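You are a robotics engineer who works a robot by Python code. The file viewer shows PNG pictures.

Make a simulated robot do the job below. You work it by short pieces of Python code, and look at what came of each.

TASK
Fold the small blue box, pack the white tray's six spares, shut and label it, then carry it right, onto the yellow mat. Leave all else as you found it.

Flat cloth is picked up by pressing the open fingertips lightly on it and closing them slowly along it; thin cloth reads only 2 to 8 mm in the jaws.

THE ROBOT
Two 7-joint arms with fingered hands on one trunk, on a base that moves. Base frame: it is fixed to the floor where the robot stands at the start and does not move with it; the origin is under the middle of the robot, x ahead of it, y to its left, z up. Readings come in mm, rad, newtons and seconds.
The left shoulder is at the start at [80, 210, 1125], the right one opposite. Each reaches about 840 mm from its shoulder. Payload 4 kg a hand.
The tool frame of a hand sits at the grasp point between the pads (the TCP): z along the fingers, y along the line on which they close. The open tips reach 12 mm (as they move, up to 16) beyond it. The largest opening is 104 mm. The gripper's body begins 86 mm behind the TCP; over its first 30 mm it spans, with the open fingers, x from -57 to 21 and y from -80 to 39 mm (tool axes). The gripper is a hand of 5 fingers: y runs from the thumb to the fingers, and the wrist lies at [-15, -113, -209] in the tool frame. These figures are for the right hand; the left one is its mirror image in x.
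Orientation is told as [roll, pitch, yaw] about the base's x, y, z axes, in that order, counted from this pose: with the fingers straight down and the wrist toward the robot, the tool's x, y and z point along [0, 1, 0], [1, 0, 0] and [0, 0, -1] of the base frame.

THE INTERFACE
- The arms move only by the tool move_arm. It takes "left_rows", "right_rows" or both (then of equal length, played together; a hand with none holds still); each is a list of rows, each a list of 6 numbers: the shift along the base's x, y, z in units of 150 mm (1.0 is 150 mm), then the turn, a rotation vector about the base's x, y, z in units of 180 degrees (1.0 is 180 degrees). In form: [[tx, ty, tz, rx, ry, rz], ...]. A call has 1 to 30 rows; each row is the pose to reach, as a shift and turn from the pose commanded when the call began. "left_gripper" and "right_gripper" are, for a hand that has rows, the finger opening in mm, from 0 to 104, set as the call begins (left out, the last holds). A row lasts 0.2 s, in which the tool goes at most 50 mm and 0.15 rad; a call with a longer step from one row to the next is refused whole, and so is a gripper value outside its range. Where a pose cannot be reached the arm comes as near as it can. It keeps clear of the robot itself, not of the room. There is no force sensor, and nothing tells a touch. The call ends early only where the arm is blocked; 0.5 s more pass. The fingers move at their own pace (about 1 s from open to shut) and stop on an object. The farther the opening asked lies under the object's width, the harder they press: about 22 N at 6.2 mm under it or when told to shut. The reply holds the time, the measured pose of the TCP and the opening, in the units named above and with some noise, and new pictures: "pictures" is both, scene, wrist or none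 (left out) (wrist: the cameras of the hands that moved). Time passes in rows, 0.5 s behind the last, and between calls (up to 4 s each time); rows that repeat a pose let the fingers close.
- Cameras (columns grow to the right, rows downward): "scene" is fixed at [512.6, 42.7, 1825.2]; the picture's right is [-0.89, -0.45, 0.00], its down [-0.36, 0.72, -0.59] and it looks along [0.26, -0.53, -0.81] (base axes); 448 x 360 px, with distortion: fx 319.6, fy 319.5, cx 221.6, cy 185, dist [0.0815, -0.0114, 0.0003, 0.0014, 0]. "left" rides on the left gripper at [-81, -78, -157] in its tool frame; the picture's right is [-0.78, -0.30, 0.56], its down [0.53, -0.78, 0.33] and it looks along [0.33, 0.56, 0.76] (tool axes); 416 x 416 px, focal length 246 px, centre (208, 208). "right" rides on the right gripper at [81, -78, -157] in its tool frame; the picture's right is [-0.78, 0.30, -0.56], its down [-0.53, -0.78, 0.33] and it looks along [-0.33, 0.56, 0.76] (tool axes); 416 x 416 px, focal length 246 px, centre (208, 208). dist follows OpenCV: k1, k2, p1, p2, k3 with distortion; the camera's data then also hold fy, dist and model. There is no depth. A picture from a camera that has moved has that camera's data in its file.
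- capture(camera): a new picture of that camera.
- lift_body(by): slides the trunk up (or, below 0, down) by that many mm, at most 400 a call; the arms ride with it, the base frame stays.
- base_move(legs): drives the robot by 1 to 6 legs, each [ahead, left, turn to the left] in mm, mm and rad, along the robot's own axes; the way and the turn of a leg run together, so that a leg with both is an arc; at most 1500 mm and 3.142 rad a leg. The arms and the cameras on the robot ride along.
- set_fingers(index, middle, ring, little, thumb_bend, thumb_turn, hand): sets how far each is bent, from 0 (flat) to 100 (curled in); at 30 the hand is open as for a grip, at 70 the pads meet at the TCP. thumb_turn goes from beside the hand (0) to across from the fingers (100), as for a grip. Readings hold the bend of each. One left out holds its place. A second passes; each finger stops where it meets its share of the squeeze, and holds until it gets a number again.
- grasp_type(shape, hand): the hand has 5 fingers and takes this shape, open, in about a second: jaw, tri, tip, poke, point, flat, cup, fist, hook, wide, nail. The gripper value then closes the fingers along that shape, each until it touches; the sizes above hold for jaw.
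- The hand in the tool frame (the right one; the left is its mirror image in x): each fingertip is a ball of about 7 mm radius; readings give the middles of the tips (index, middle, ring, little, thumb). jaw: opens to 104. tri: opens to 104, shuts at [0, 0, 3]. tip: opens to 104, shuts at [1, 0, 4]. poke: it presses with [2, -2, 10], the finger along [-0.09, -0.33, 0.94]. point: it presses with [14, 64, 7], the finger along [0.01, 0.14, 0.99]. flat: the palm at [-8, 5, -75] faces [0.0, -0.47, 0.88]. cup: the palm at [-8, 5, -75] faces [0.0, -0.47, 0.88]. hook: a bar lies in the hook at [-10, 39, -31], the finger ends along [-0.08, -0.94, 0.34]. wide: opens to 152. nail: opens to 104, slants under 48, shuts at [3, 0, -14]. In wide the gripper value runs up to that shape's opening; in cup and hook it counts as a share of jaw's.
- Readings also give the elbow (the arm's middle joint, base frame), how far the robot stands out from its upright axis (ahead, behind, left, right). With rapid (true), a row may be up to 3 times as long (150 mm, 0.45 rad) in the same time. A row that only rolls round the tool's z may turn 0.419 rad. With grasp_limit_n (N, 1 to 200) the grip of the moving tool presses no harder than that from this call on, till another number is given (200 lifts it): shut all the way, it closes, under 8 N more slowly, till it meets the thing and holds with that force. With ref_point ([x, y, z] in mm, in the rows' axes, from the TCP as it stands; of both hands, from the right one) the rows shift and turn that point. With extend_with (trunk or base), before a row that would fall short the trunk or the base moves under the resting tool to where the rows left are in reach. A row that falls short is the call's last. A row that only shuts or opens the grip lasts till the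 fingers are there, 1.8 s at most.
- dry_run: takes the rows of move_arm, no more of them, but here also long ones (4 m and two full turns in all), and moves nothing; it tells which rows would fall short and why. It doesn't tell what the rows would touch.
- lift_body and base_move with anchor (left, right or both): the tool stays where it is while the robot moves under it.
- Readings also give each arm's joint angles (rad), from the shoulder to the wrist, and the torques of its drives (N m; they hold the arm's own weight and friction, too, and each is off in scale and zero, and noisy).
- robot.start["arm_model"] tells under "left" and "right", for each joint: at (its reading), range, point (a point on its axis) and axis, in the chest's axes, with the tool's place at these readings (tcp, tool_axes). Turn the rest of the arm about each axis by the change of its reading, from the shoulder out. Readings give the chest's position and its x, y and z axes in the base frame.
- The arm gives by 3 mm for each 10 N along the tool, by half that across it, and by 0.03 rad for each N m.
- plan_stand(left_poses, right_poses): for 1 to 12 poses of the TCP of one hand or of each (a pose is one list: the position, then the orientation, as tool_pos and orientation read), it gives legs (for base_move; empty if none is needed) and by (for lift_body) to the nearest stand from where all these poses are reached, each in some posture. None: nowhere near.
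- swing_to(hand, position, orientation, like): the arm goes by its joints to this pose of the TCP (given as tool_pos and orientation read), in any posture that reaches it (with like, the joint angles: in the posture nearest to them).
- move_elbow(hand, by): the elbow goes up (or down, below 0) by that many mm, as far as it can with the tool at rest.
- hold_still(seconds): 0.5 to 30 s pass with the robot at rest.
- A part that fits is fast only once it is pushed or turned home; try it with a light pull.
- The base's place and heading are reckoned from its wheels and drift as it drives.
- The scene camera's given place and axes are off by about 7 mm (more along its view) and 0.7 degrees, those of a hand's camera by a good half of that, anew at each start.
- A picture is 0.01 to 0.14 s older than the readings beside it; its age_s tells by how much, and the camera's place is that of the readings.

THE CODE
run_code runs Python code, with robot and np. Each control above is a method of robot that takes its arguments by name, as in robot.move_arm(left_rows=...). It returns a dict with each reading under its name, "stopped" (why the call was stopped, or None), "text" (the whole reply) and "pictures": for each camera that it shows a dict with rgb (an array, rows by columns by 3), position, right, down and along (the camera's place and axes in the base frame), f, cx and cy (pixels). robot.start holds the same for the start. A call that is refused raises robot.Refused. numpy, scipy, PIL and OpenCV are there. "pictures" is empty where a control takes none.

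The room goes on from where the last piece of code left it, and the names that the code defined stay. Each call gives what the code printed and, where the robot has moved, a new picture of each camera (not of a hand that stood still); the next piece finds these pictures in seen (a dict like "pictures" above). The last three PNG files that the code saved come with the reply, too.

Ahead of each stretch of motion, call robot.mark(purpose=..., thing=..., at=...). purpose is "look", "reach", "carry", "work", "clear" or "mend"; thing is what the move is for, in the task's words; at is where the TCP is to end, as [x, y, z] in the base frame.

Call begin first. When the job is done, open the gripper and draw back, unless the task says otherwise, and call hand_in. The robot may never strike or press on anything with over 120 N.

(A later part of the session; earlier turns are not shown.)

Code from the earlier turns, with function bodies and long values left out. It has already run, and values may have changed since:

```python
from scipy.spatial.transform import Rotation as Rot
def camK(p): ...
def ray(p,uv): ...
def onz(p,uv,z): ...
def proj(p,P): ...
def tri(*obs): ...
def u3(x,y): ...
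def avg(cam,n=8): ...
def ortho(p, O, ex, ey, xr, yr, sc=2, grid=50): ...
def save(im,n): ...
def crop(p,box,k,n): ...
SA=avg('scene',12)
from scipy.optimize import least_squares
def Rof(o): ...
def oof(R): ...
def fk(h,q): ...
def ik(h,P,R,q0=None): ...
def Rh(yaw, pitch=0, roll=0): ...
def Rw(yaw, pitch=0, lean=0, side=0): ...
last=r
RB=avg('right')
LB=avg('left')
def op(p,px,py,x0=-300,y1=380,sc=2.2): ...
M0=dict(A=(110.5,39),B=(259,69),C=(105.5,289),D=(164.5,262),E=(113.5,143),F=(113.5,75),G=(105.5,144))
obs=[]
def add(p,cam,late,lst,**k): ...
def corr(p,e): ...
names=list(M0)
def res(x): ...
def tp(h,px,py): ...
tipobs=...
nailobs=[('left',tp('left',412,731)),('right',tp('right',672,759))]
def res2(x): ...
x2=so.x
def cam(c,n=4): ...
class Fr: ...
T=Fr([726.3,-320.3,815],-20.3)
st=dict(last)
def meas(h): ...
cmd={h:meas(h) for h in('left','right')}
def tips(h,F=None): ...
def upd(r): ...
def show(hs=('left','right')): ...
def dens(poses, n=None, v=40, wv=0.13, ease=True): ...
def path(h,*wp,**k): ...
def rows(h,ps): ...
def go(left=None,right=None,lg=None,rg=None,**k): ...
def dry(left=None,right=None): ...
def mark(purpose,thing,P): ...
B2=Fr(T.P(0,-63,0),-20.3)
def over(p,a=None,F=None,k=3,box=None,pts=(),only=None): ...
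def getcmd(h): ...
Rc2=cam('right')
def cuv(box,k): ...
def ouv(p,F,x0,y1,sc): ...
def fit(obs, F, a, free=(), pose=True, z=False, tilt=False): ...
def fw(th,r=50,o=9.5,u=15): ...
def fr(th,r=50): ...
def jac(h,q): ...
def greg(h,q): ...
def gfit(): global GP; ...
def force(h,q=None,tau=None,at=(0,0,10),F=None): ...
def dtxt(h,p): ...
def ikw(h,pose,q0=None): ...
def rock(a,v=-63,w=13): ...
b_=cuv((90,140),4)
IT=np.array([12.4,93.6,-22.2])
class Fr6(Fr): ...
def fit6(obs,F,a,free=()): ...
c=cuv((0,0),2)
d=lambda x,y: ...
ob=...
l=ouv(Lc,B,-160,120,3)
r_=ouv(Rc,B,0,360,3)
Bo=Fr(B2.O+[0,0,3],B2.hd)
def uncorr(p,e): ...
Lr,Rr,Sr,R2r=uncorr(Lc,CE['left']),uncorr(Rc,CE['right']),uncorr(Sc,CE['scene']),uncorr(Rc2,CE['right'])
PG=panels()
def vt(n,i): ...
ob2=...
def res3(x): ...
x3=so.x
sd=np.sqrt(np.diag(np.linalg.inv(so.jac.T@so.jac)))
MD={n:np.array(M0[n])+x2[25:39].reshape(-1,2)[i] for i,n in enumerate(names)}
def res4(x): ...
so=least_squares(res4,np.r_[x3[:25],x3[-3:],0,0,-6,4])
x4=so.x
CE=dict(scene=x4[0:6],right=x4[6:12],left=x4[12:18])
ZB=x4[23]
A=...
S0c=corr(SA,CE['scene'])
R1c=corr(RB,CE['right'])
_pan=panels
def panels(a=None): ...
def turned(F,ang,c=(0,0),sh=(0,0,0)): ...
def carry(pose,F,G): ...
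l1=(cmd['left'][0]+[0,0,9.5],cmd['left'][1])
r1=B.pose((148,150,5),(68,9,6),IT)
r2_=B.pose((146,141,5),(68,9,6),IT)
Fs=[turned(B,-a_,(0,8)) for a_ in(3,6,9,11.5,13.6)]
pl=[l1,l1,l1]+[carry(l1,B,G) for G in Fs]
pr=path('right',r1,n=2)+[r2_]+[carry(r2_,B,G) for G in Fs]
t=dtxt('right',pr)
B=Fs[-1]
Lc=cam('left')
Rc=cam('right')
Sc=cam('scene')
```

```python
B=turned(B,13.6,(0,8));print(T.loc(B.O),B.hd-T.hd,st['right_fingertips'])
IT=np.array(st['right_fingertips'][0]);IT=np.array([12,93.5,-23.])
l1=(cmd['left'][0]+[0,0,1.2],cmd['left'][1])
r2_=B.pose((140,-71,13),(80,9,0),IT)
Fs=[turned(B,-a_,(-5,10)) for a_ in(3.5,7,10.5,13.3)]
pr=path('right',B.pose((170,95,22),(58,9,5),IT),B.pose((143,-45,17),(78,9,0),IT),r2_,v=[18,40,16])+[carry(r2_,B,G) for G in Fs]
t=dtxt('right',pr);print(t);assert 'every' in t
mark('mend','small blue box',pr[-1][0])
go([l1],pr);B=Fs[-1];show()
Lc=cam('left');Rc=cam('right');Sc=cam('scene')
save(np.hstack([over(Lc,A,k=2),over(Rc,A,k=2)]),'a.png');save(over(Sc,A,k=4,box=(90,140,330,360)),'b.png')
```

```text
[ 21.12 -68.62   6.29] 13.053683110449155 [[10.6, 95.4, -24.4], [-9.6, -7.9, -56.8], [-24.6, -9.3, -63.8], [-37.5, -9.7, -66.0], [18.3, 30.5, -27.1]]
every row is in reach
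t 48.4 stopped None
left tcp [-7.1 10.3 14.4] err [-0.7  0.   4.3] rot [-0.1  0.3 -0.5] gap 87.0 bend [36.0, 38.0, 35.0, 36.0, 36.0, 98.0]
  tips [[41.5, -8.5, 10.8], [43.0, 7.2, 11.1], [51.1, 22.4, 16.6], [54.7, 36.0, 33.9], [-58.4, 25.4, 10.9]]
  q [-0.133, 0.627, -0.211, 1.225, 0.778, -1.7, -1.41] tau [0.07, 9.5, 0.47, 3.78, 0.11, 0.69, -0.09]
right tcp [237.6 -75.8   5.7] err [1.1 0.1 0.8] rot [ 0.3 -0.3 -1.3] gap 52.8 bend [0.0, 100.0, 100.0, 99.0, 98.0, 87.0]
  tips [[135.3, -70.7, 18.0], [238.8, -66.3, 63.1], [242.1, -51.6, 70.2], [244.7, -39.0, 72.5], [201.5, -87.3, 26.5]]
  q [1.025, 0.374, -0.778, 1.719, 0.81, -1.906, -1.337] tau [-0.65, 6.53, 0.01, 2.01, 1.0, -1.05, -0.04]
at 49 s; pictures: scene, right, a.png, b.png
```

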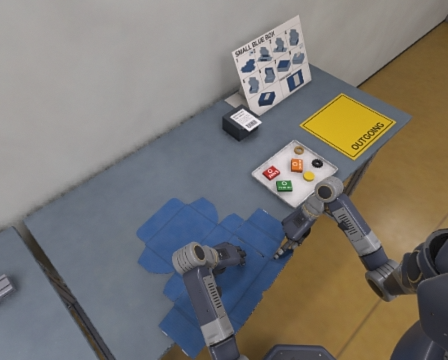

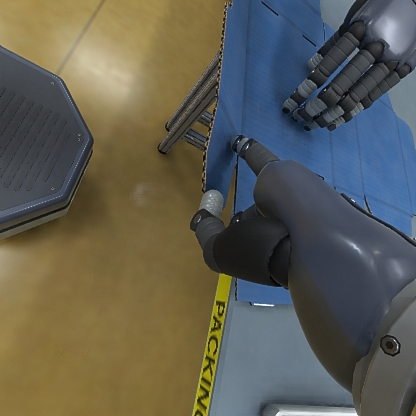

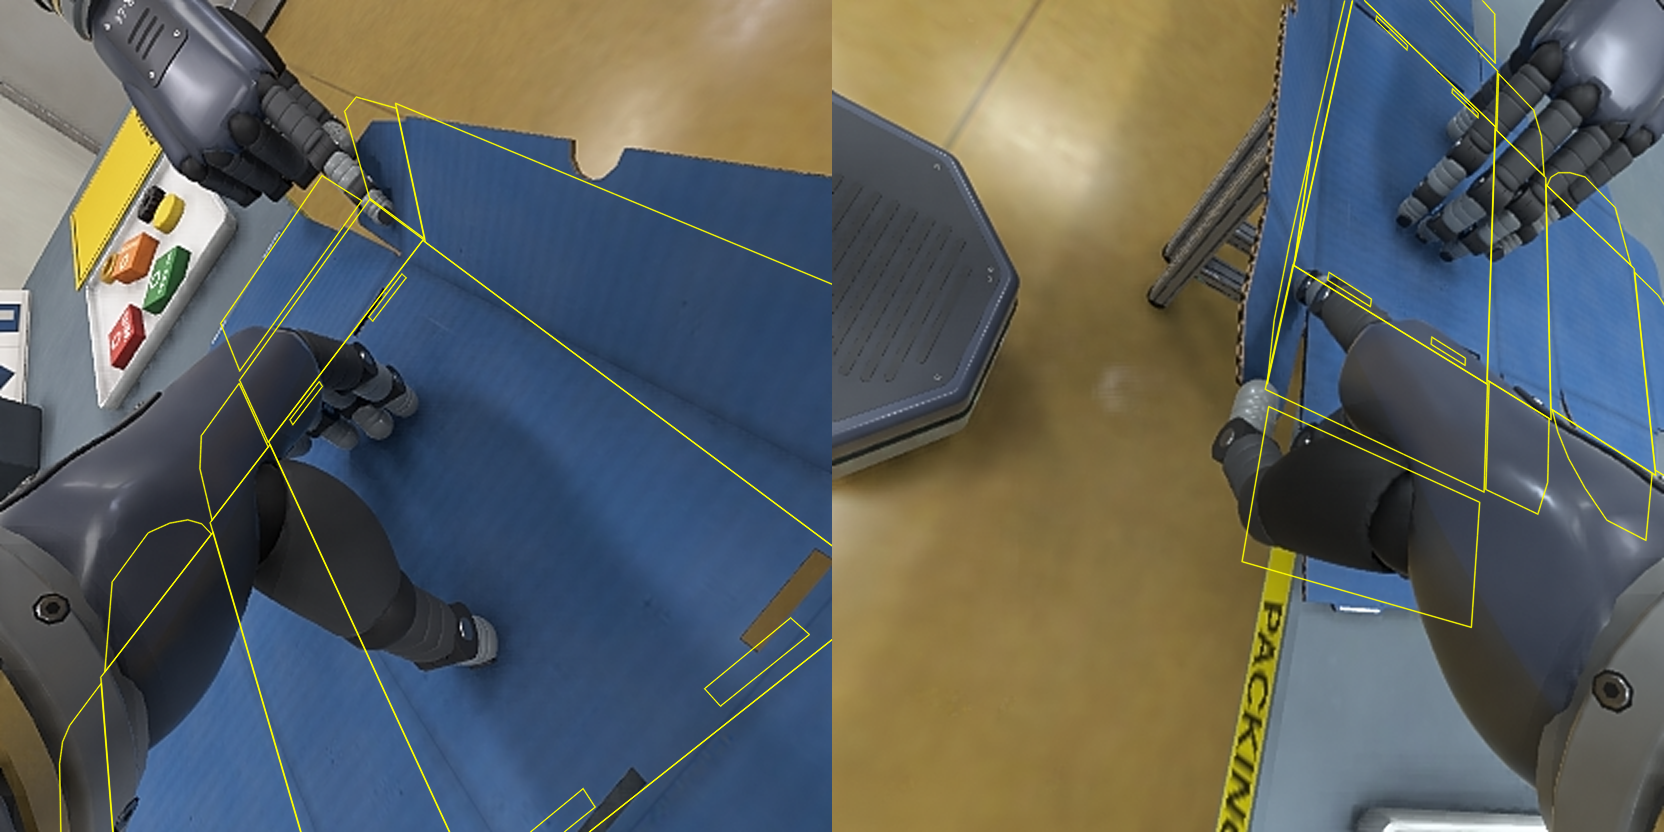

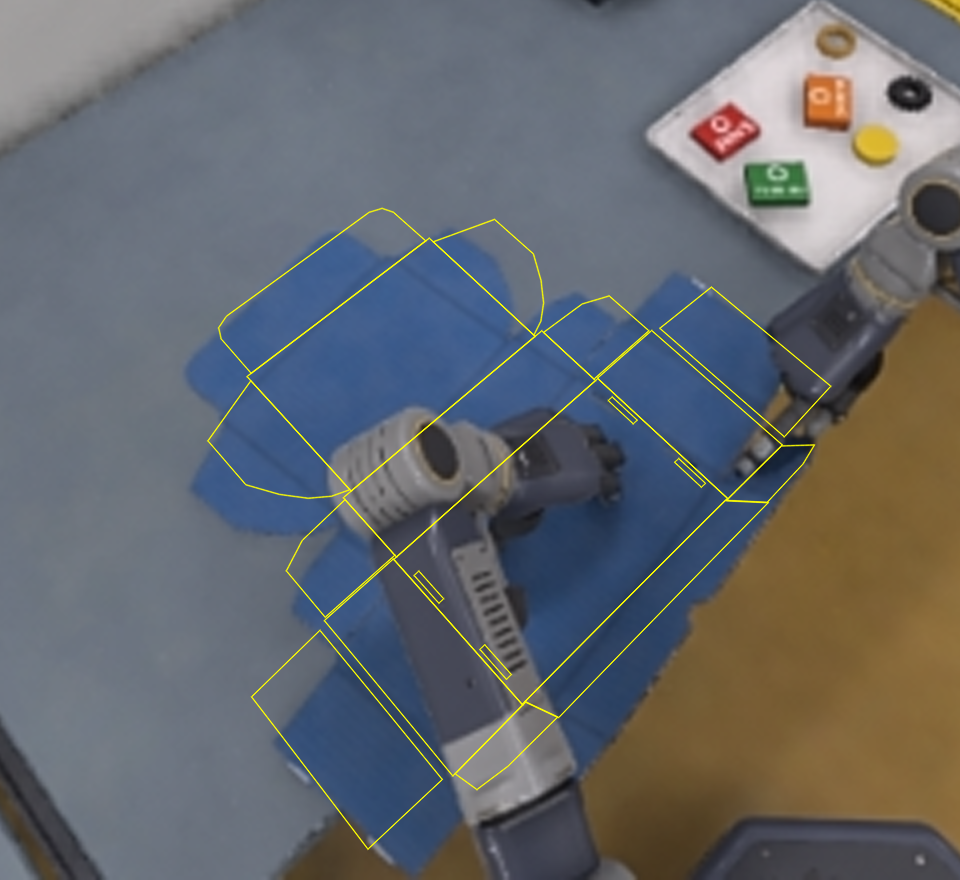

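```python
B=turned(B,9,(-5,10))
B,A=fit([(Lc,'F',(2,3),c(500,130)),(Lc,'F',(2,3),c(800,170)),(Lc,'F',(0,1),c(700,395)),(Lc,'IR',1,c(297,214)),(Lc,'slotR-1','c',c(371,313)),(Lc,'FR',3,c(372,124)),(Rc,'F',(2,3),d(1272,130)),(Rc,'IR',1,d(1304,600)),(Sc,'IL',2,b_(276,743)),(Sc,'IL',1,b_(411,872)),(Sc,'IR',2,b_(675,272)),(Sc,'LL',5,b_(192,487))],B,dict(F=45,FR=-5),['F','FR'],z=True)
print(tips('left'),tips('right'));print([B.loc(T.P(u,-106,0)).round(1) for u in(-180,20,220)])
save(np.hstack([over(Lc,A,k=2),over(Rc,A,k=2)]),'a.png')
```

```text
shift [-1.3 -4.2 -2.3 -0.8] T [ 19.8 -73.5   4. ] 7.9 {'F': 38.4, 'FR': -7.8} res [ 0.2 -0.6  2.5 -1.5 -0.8  0.3 -0.1  0.1 -1.7  0.2 -0.2  0.2  0.4  1.   2.   2.4  0.2  0.3  0.4  1.5]
[[ 39.48 -10.83  13.1 ]
 [ 43.25   4.57  13.44]
 [ 53.42  18.41  18.89]
 [ 58.87  31.38  36.27]
 [-54.51  36.97  13.25]] [[ 123.43  -85.76   20.31]
 [ 226.59  -96.1    65.39]
 [ 231.91  -82.08   72.53]
 [ 236.27  -69.95   74.78]
 [ 186.62 -111.63   28.79]]
[array([-202.4,   -4.6,   -4. ]), array([ -4.3, -32.2,  -4. ]), array([193.8, -59.9,  -4. ])]
at 49 s; pictures: a.png
```

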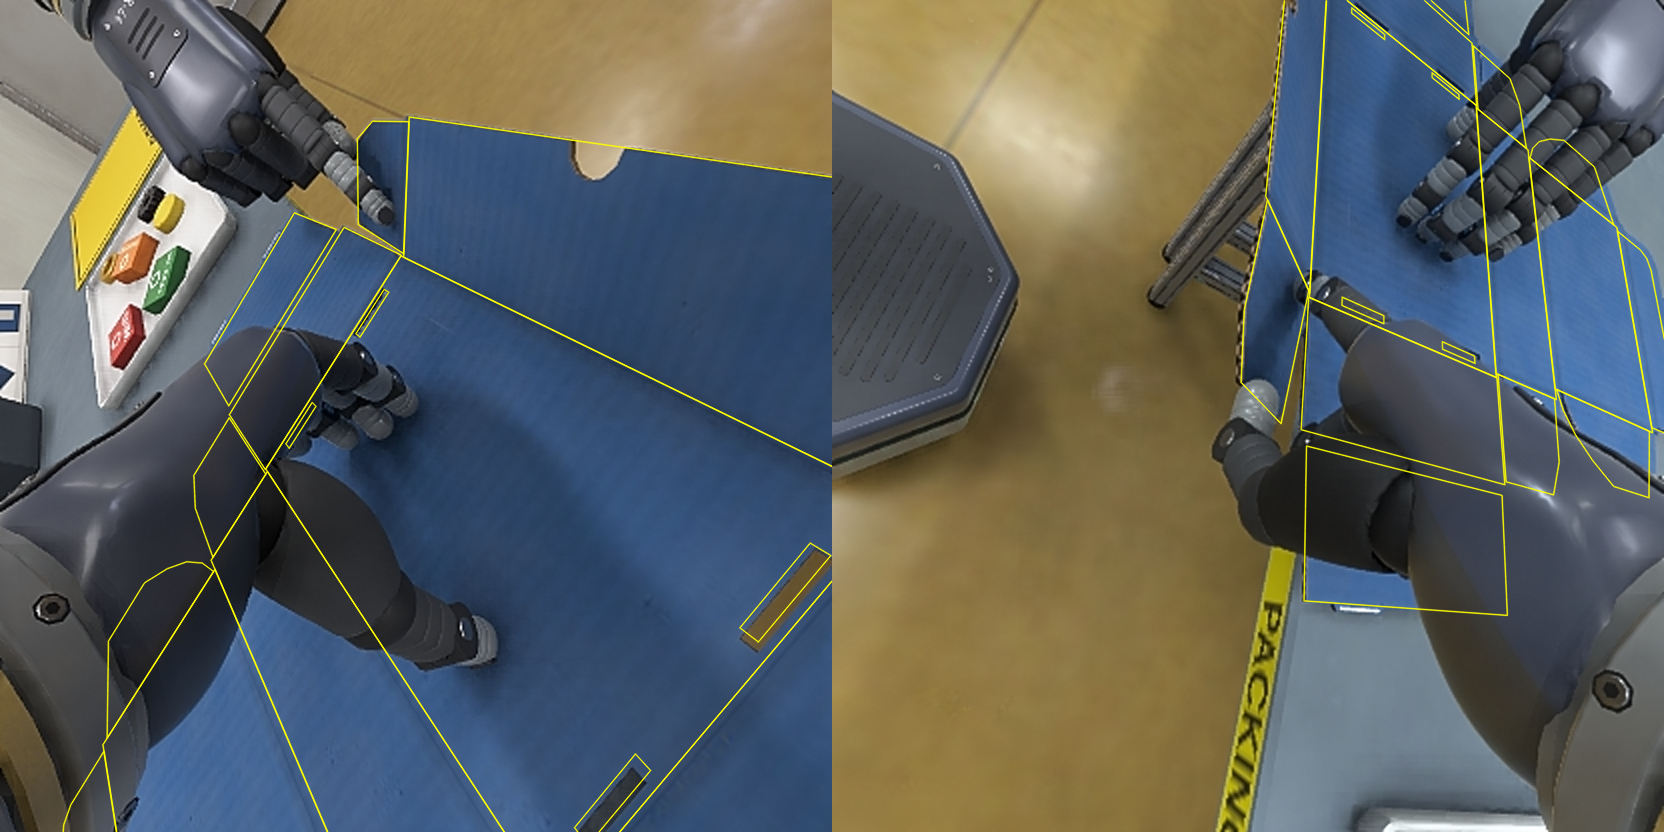

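```python
B=Fr([B.O[0],B.O[1],ZB],B.hd);T=Fr([T.O[0],T.O[1],ZB],T.hd);EV=-106.5
def see(a,w=4,v=-91,u=22):
    t=np.radians(a);dv,dw=v-EV,w+3
    return T.pose((u,EV+dv*np.cos(t)-dw*np.sin(t),-3+dv*np.sin(t)+dw*np.cos(t)),(0,-a))
pl=path('left',(cmd['left'][0]+[0,0,16],cmd['left'][1]),T.pose((20,-88,32),(-12,)),see(0,15),see(0),v=[8,30,10,6])
Rp=B.pose((205,222,45),(62,-12,25),IT)
pr=path('right',B.pose((150,-50,60),(76,5,0),IT),B.pose((190,100,70),(68,-4,12),IT),Rp,v=[25,40,40])
t=dtxt('right',pr);print(t,dtxt('left',pl),len(pl),len(pr))
ent=dens([Rp,B.pose((160,224,40),(65,-14,28),IT),B.pose((115,224,40),(67,-15,30),IT)],v=25)
print(dtxt('right',pr+ent))
```

```text
right hand would fall short: row 10 (row 10: joint 4 at its end (1 is at the shoulder); short by 21.0 mm and 0.052 rad; the last pose is in reach with the trunk moved by -50.0 mm; with extend_with the robot looks for a place from  every row is in reach 19 10
right hand would fall short: row 10, 11, 12, 13, 14 (row 10: joint 4 at its end (1 is at the shoulder); short by 21.0 mm and 0.052 rad; the last pose is in reach with the trunk moved by -50.0 mm; with extend_with the robot looks f
at 49 s; pictures: scene
```

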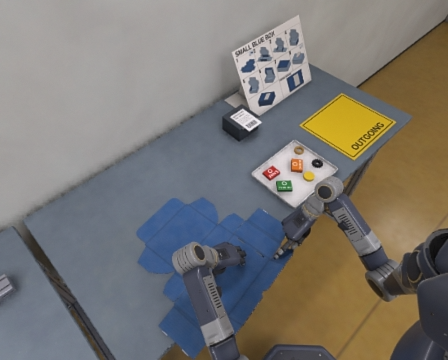

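```python
for y,p_,ln,v in[(56,-12,25,212),(56,-12,30,212),(60,-12,32,210),(52,-12,25,215)]:
    Rp=B.pose((188,v-4,45),(y,p_,ln),IT)
    pr=path('right',B.pose((150,-50,60),(76,5,0),IT),B.pose((185,100,70),(64,-4,12),IT),Rp,v=[25,40,40])
    ent=dens([Rp,B.pose((115,v+6,40),(y+4,p_,ln),IT)],v=25)
    P,R=ent[-1]
    print(y,ln,dtxt('right',pr+ent),[B.loc(P+R@np.array(x)).round(0).tolist() for x in[(10,35,-62),(18,30,-27),(22,10,-25),(0,0,-100),(81,-78,-157),(-15,-113,-209)]])
```

```text
56 25 every row is in reach [[173.0, 179.0, 50.0], [167.0, 189.0, 16.0], [181.0, 179.0, 5.0], [214.0, 155.0, 72.0], [250.0, 35.0, 60.0], [337.0, 71.0, 125.0]]
56 30 every row is in reach [[173.0, 178.0, 47.0], [167.0, 191.0, 14.0], [181.0, 183.0, 2.0], [214.0, 153.0, 67.0], [250.0, 34.0, 44.0], [337.0, 65.0, 112.0]]
60 32 every row is in reach [[175.0, 179.0, 48.0], [169.0, 193.0, 15.0], [184.0, 186.0, 3.0], [217.0, 156.0, 68.0], [261.0, 40.0, 43.0], [343.0, 73.0, 115.0]]
52 25 every row is in reach [[170.0, 178.0, 49.0], [164.0, 189.0, 15.0], [177.0, 178.0, 3.0], [211.0, 152.0, 69.0], [239.0, 30.0, 56.0], [330.0, 61.0, 119.0]]
at 49 s; pictures: scene
```

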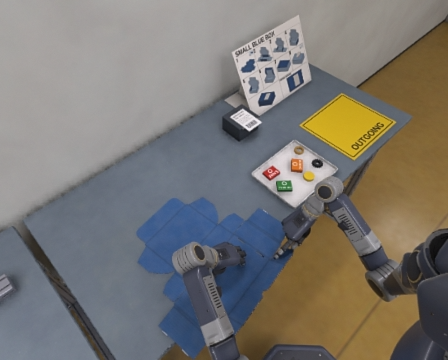

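```python
pl=path('left',(cmd['left'][0]+[0,0,16],cmd['left'][1]),T.pose((10,-85,45),(-55,)),v=[8,30])
pr=path('right',B.pose((150,-50,60),(76,5,0),IT),B.pose((190,110,80),(64,-4,8),IT),v=[22,35])
t=dtxt('right',pr);assert 'every' in t
mark('mend','small blue box',pr[-1][0])
go(pl,pr,lg=66)
def drive(P,hd,**k):
    x0,y0,h0=st['robot x, y, heading'];th=np.radians(hd)-h0
    dl=Rot.from_euler('z',-h0-th/2).apply([P[0]-x0,P[1]-y0,0])/np.sinc(th/2/np.pi)
    r=upd(robot.base_move(legs=[[float(dl[0]),float(dl[1]),float(th)]],**k));print(dl[:2],th,r['stopped'],st['robot x, y, heading'])
    for h in cmd: cmd[h]=getcmd(h)
drive(B.P(10,-462,0),B.hd)
show()
Lc=cam('left');Rc=cam('right');Sc=cam('scene')
A=dict(F=50)
save(np.hstack([over(Lc,A,k=2),over(Rc,A,k=2)]),'a.png');save(over(Sc,A,k=4,box=(90,140,330,360)),'b.png')
```

```text
[ -1.11 -88.56] 0.13142314226349672 None [197.7, -219.8, -0.216]
t 53.1 stopped None
left tcp [ 19.4 -10.8  45.1] err [1.1 0.6 0.5] rot [ 0.8 -0.5  0.3] gap 66.9 bend [44.0, 44.0, 45.0, 44.0, 44.0, 99.0]
  tips [[55.6, 7.0, 40.7], [45.8, 20.8, 41.6], [37.6, 34.5, 45.4], [30.9, 49.2, 57.2], [-14.1, -33.7, 43.0]]
  q [-0.232, 0.365, -0.155, 1.726, 0.391, -1.524, -0.483] tau [0.15, 8.03, 0.17, 5.55, 0.46, 0.76, 0.0]
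right tcp [294.  119.9  45.6] err [ 1.  -0.7 -0. ] rot [0.2 0.4 0.1] gap 52.4 bend [0.0, 100.0, 100.0, 99.0, 99.0, 87.0]
  tips [[200.5, 135.0, 82.9], [309.7, 117.7, 101.6], [316.5, 130.3, 110.0], [321.3, 141.9, 113.6], [261.4, 108.3, 73.9]]
  q [0.731, 0.878, -0.648, 0.99, 1.244, -1.504, -1.442] tau [-0.15, 15.31, 2.93, 2.76, 1.53, 0.21, 0.1]
at 53 s; pictures: scene, right, left, a.png, b.png
```

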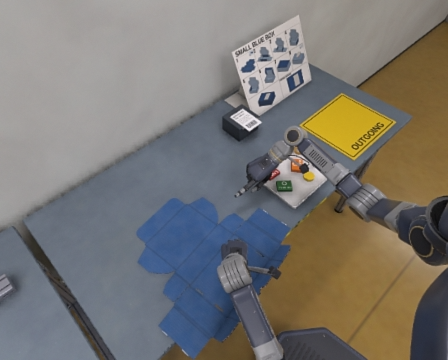

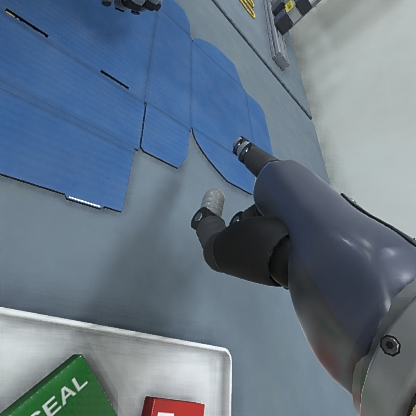

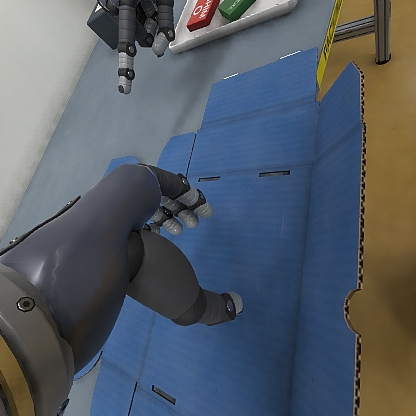

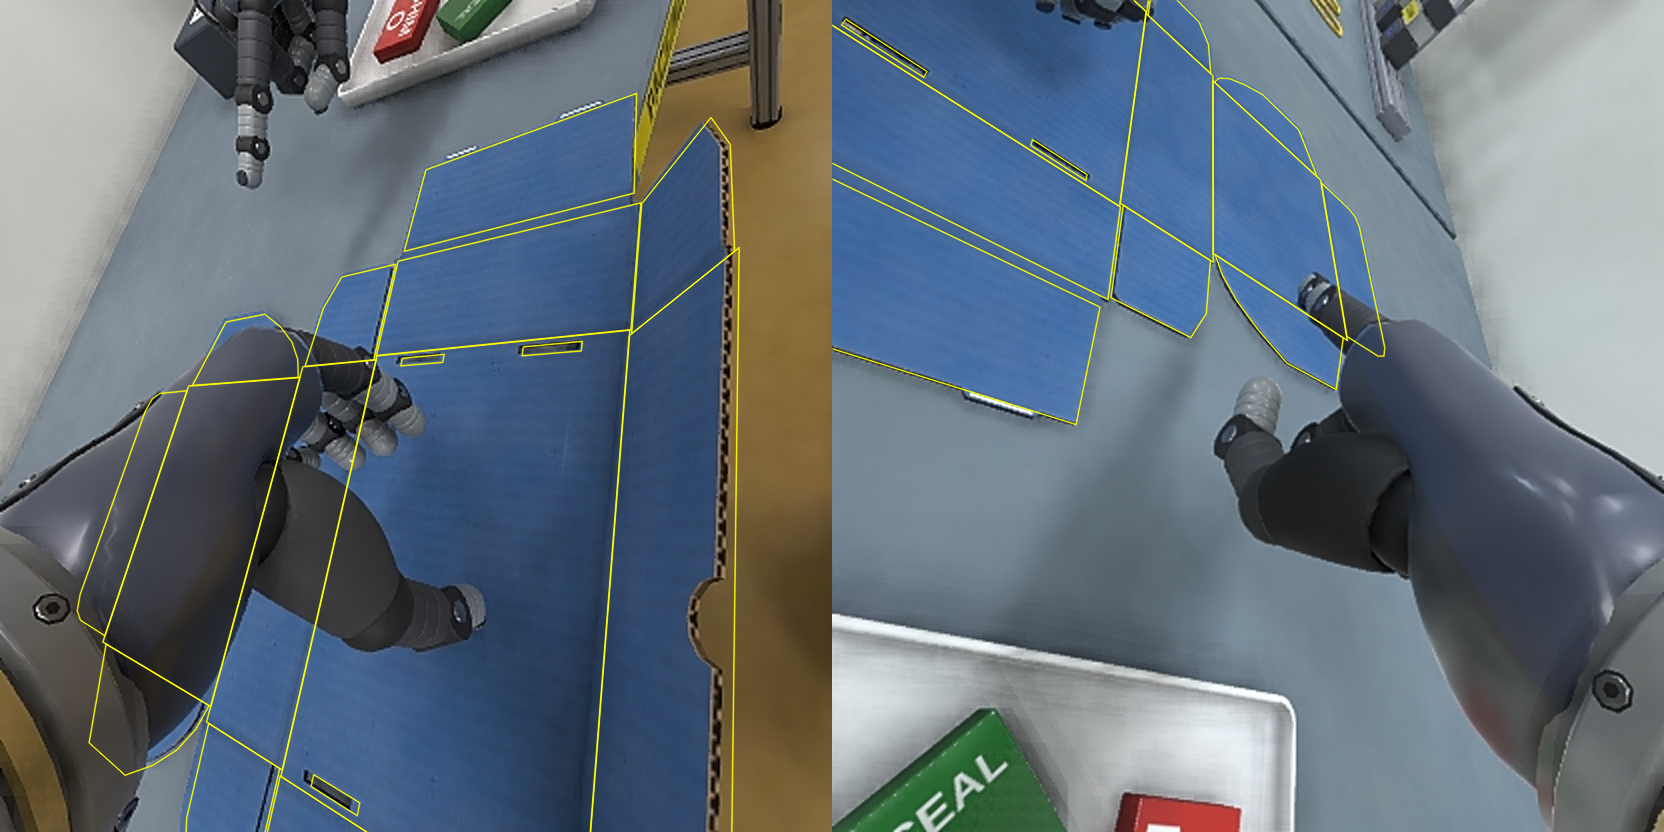

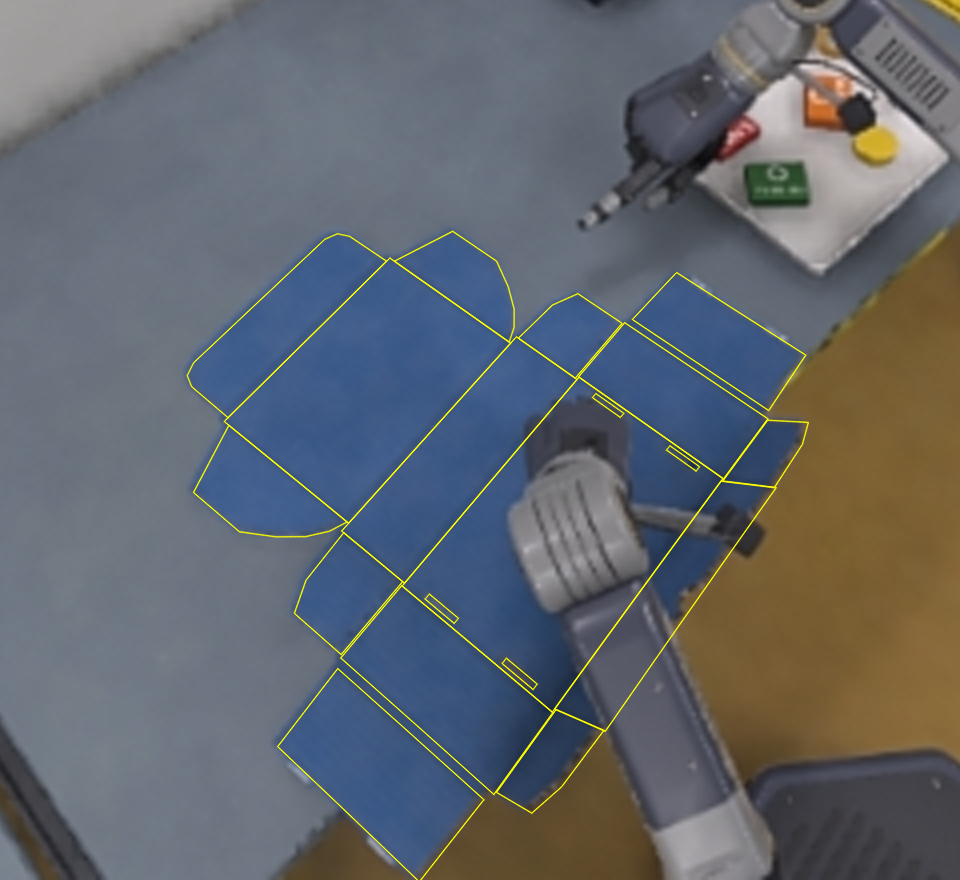

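```python
pl=path('left',see(0,26,u=24),see(0,14),see(0,4),see(6),see(12),see(17),v=[30,8,6,10,10,10],wv=.11)
Rp=B.pose((200,212,42),(70,-8,14),IT)
pr=path('right',Rp,v=25)
ent=dens([Rp,B.pose((118,220,38),(74,-8,14),IT)],v=25)
P,R=ent[-1];print([B.loc(P+R@np.array(x)).round(0).tolist() for x in[(10,35,-62),(18,30,-27),(22,10,-25),(0,0,-100),(81,-78,-157),(-15,-113,-209)]])
t=dtxt('right',pr+ent);print(t,dtxt('left',pl));assert 'every' in t
mark('work','small blue box',pl[-1][0])
go(pl,pr);show();print(force('left'))
Lc=cam('left');Rc=cam('right');Sc=cam('scene')
def rocked(F,a):
    Rm=Rot.from_rotvec(T.eu*np.radians(a)).as_matrix();c0=T.P(0,EV,-3);G=Fr(c0+Rm@(F.O-c0),F.hd);G.Rz=Rm@F.Rz;G.ev=G.Rz[:,0];G.eu=-G.Rz[:,1];G.ew=G.Rz[:,2];return G
A=dict(F=53);G=rocked(B,17)
save(np.hstack([over(Lc,A,G,k=2),over(Rc,A,G,k=2)]),'a.png');save(over(Sc,A,G,k=4,box=(90,140,330,360)),'b.png')
print(B.loc(G.P(163,206,0)),B.loc(G.P(150,182,0)),B.loc(G.P(182,126,0)))
```

```text
[[179.0, 198.0, 64.0], [177.0, 199.0, 28.0], [195.0, 191.0, 21.0], [221.0, 188.0, 95.0], [280.0, 79.0, 115.0], [347.0, 146.0, 180.0]]
every row is in reach every row is in reach
t 57.0 stopped None
left tcp [ -0.2 -20.9  16.8] err [ 0.4 -0.6  8.6] rot [0.7 0.3 0.6] gap 65.0 bend [46.0, 45.0, 45.0, 44.0, 44.0, 99.0]
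  tips [[11.2, 15.9, 23.7], [-5.9, 18.7, 24.6], [-22.1, 20.9, 29.2], [-37.8, 22.1, 41.4], [-5.1, -58.9, 3.0]]
  q [-0.449, -0.017, -0.255, 1.883, -0.527, -1.08, 0.625] tau [0.77, 0.64, 0.5, 0.74, 0.0, -0.09, -0.19]
right tcp [288.6 202.5   4.2] err [0.5 0.6 1.6] rot [ 0.1  0.7 -0. ] gap 52.4 bend [0.0, 100.0, 100.0, 99.0, 99.0, 87.0]
  tips [[197.0, 213.4, 47.1], [306.6, 193.4, 58.7], [313.9, 204.8, 68.4], [319.0, 215.8, 73.2], [257.1, 187.7, 32.2]]
  q [0.489, 1.065, -0.524, 0.37, 1.367, -1.276, -1.847] tau [0.13, 17.72, 1.49, 3.12, 1.49, -0.07, 0.14]
[ -0.4   1.9 -10.3]
[161.31 193.9   75.76] [148.46 171.    68.29] [180.77 117.21  53.37]
at 57 s; pictures: scene, right, left, a.png, b.png
```

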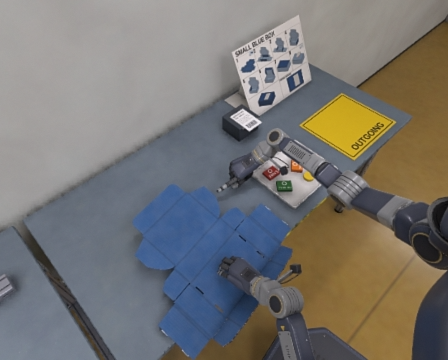

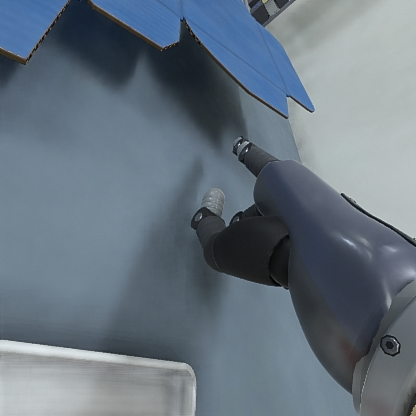

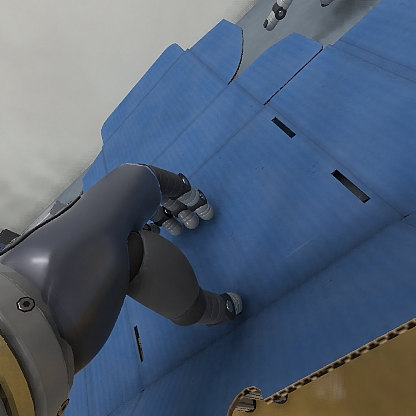

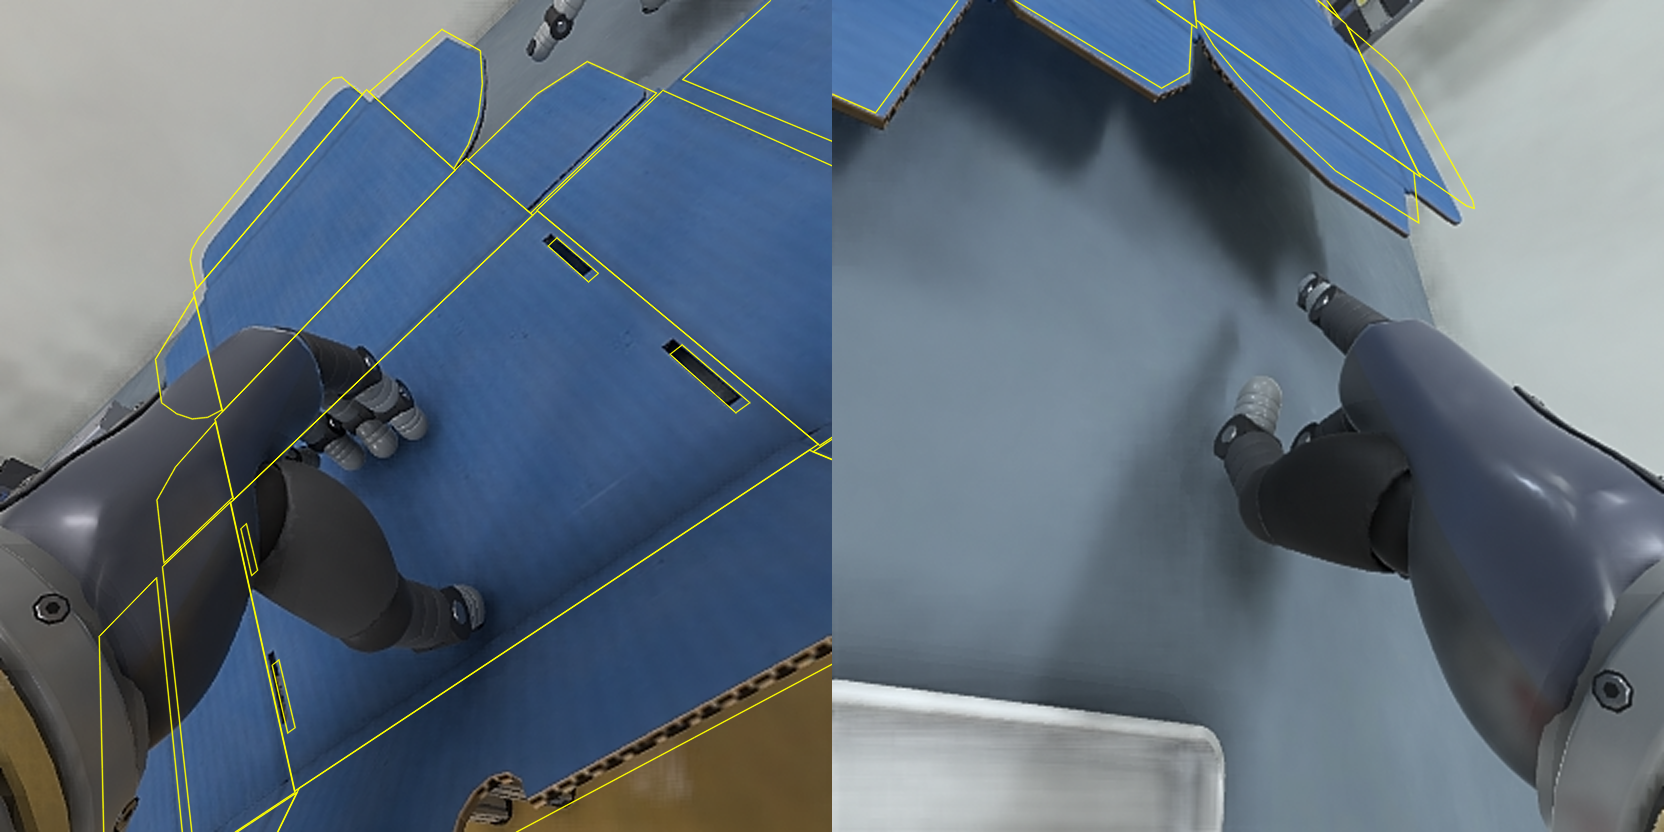

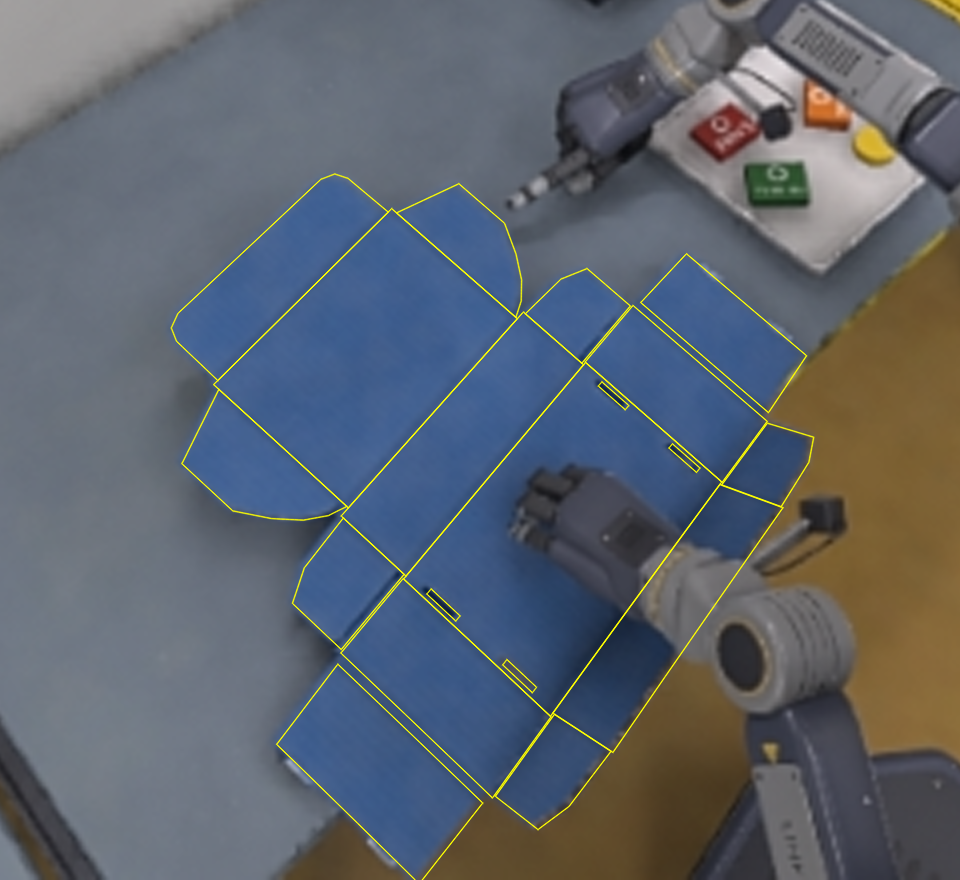

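```python
IT=np.array([11.5,94.5,-24.])
def bw(th,R,r=146,o=9,u=120):
    t=np.radians(th);return B.pose((u,74.2+r*np.cos(t)+o*np.sin(t),r*np.sin(t)-o*np.cos(t)),R,IT)
ent=path('right',B.pose((160,216,36),(72,-8,14),IT),B.pose((120,220,35),(74,-8,14),IT),v=22)
unr=path('left',see(11,2),see(5,0),see(-4,-2.5),v=10,wv=.1)
hold=dens([ent[-1],B.pose((120,218,46),(77,-13,14),IT)],n=len(unr))
arc=dens([hold[-1],bw(32,(83,-19,12)),bw(45,(88,-21,10)),bw(60,(90,-22,8)),bw(75,(92,-21,6)),bw(90,(92,-19,5)),bw(102,(92,-17,3)),bw(114,(92,-15,0))],v=26)
print(dtxt('right',ent+hold+arc),dtxt('left',unr),len(ent),len(unr),len(arc))
```

```text
right hand would fall short: row 9, 10, 11 (row 9: joint 4 at its end (1 is at the shoulder); short by 9.0 mm and 0.087 rad; another posture of the arm reaches the last pose; with extend_with the robot looks for a place from which every row is in reach 4 4 10
at 57 s; pictures: scene
```

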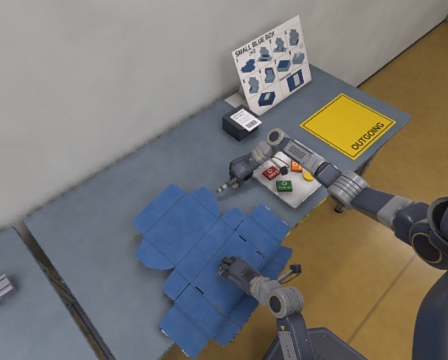

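```python
hold=dens([ent[-1],B.pose((120,218,46),(74,-12,14),IT)],n=len(unr))
arc=dens([hold[-1],bw(32,(76,-17,13)),bw(45,(79,-20,12)),bw(60,(84,-21,10)),bw(75,(89,-21,7)),bw(90,(92,-19,5)),bw(102,(92,-17,3)),bw(114,(92,-15,0))],v=26)
t=dtxt('right',ent+hold+arc);print(t);assert 'every' in t
mark('work','small blue box',arc[-1][0])
go([cmd['left']]*len(ent)+unr,ent+hold+arc[:3]);show();print(force('left'))
Lc=cam('left');Rc=cam('right');Sc=cam('scene')
A=dict(F=53,K=45)
save(np.hstack([over(Lc,A,k=2),over(Rc,A,k=2)]),'a.png');save(over(Sc,A,k=4,box=(90,140,330,360)),'b.png')
```

```text
every row is in reach
t 59.8 stopped None
left tcp [  1.2 -14.   12.8] err [ 1.5  3.7 16.4] rot [-0.8 -2.6  0.4] gap 62.4 bend [47.0, 46.0, 45.0, 44.0, 47.0, 99.0]
  tips [[11.8, 22.7, 7.7], [-5.1, 24.6, 8.3], [-20.4, 29.7, 12.6], [-35.7, 34.8, 24.3], [-4.0, -54.3, 11.3]]
  q [-0.414, 0.241, -0.206, 1.766, -0.236, -1.45, 0.459] tau [0.06, -4.1, -0.33, -5.38, 1.1, -2.16, -0.24]
right tcp [198.9 175.3  62. ] err [-1.6  0.4  1. ] rot [-0.3  0.6 -0.3] gap 52.4 bend [0.0, 100.0, 100.0, 99.0, 99.0, 87.0]
  tips [[115.0, 162.3, 119.1], [227.0, 172.3, 112.8], [232.7, 185.4, 121.3], [235.6, 197.5, 125.4], [177.0, 153.8, 94.5]]
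  q [0.431, 1.051, -0.508, 0.517, 1.471, -1.499, -1.796] tau [-0.86, 17.12, 2.24, 3.5, 2.14, -0.83, 0.08]
[  0.2  -2.3 -26.5]
at 60 s; pictures: scene, right, left, a.png, b.png
```

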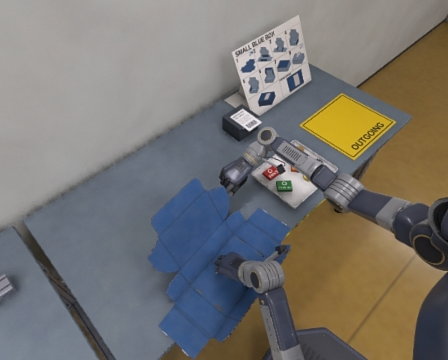

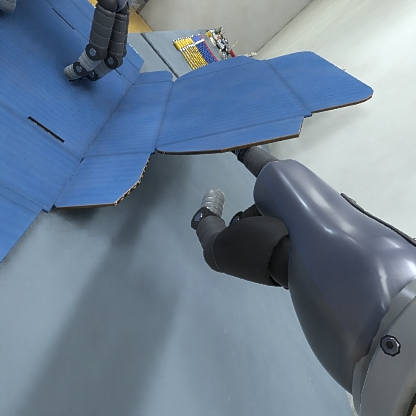

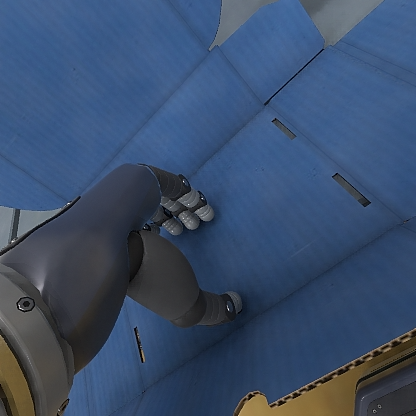

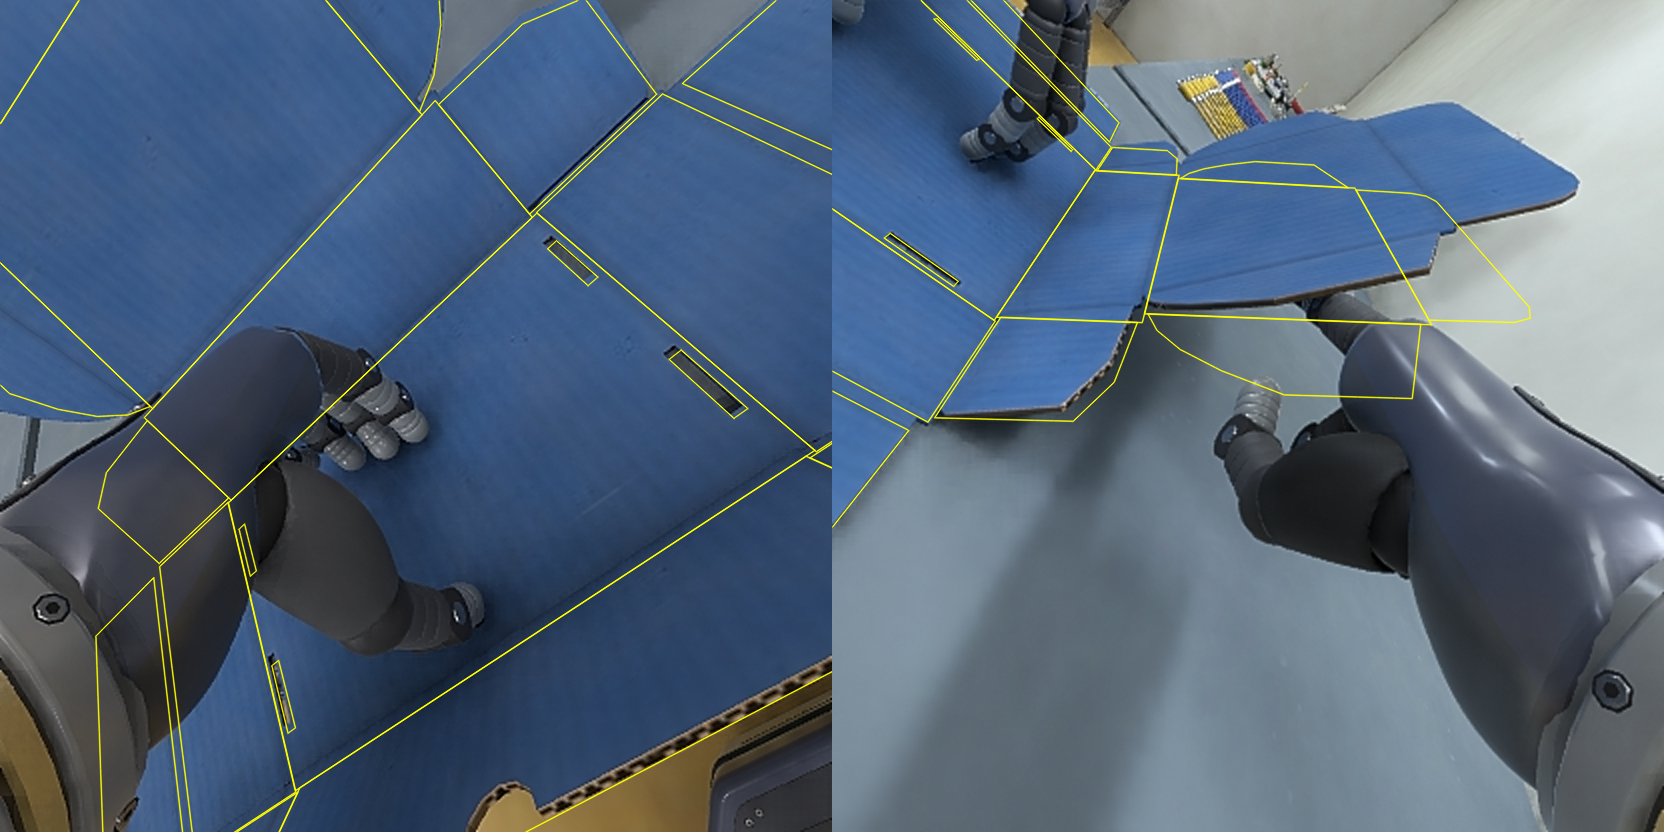

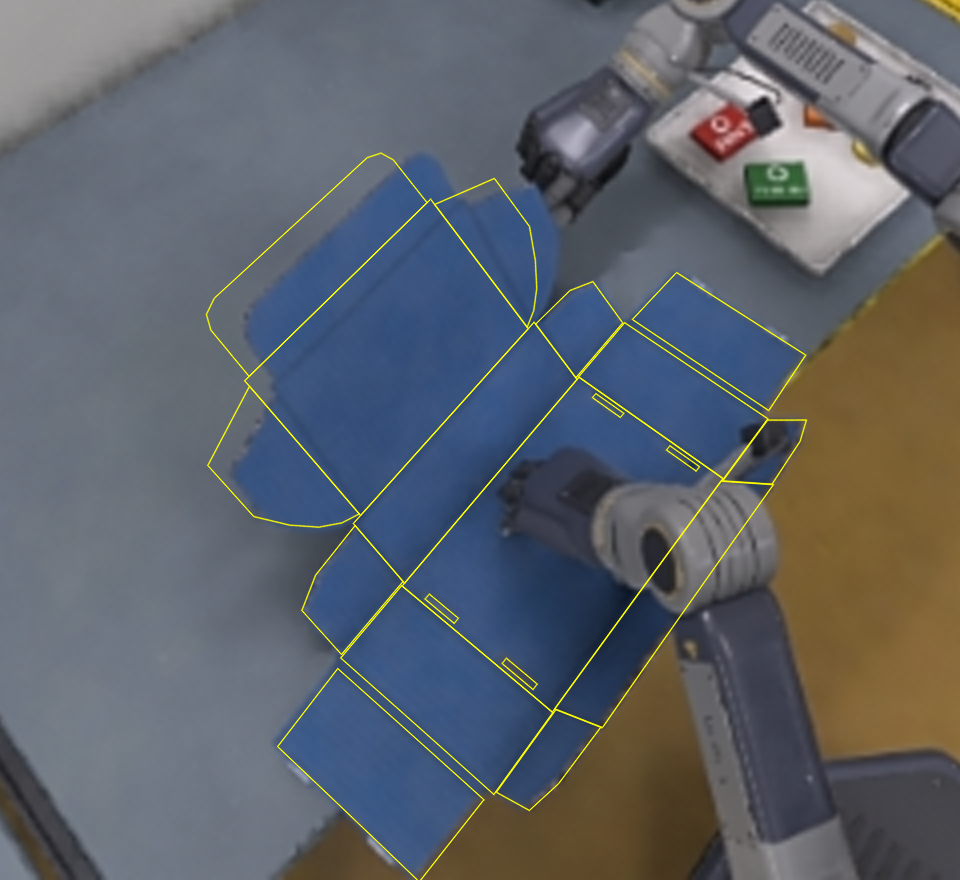

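```python
_,A=fit([(Rc,'L',1,d(1146,303)),(Rc,'L',2,d(1455,228)),(Rc,'LR',5,d(1431,267)),(Rc,'KR',2,d(1066,405)),(Sc,'L',3,b_(274,383))],B,dict(F=53,K=49,L=14,LR=12),['K','L','LR'],pose=False)
arc=path('right',bw(70,(88,-18,8),132,u=114),bw(85,(96,-8,4),100,u=102),bw(96,(101,2,2),64,u=92),bw(105,(102,5,0),57,u=88),bw(115,(102,5,0),57,u=88),v=[28,28,24,12,8])
t=dtxt('right',arc);print(t,len(arc));assert 'every' in t
mark('work','small blue box',arc[-1][0])
go(right=arc);show();print(force('left'))
Lc=cam('left');Rc=cam('right');Sc=cam('scene')
A=dict(F=53,K=112,L=5)
save(np.hstack([over(Lc,A,k=2),over(Rc,A,k=2)]),'a.png');save(over(Sc,A,k=4,box=(90,140,330,360)),'b.png')
```

```text
shift [ 0.  0.  0. -0.] T [ 19.8 -73.5   0. ] 7.9 {'K': 51.8, 'L': 9.5, 'LR': 15.5} res [-2.2 -2.3 -1.8  0.2 -0.9  0.1  1.3  1.7  0.4  2.1]
every row is in reach 7
t 61.7 stopped None
left tcp [  1.7 -16.6  15.1] err [ 2.   1.  18.7] rot [-0.7 -2.6  0.4] gap 64.7 bend [45.0, 44.0, 45.0, 44.0, 47.0, 99.0]
  tips [[12.5, 20.8, 10.0], [-4.3, 23.7, 9.9], [-19.9, 27.1, 14.9], [-35.2, 32.1, 26.7], [-3.5, -56.9, 13.6]]
  q [-0.414, 0.239, -0.208, 1.77, -0.239, -1.452, 0.461] tau [0.3, -3.22, 0.03, -5.62, 0.86, -1.37, -0.12]
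right tcp [179.   88.6  42.5] err [-0.7 -0.9  2.7] rot [ 0.1  0.5 -0.5] gap 55.4 bend [0.0, 100.0, 100.0, 99.0, 99.0, 87.0]
  tips [[79.3, 59.3, 63.5], [180.0, 99.1, 99.7], [177.8, 114.1, 106.6], [175.4, 126.8, 108.8], [149.6, 64.7, 66.4]]
  q [0.414, 0.995, -0.761, 0.897, 1.19, -1.712, -1.527] tau [-0.54, 14.16, 1.71, 2.36, 1.51, -0.62, 0.0]
[  1.6   2.1 -28.2]
at 62 s; pictures: scene, right, a.png, b.png
```

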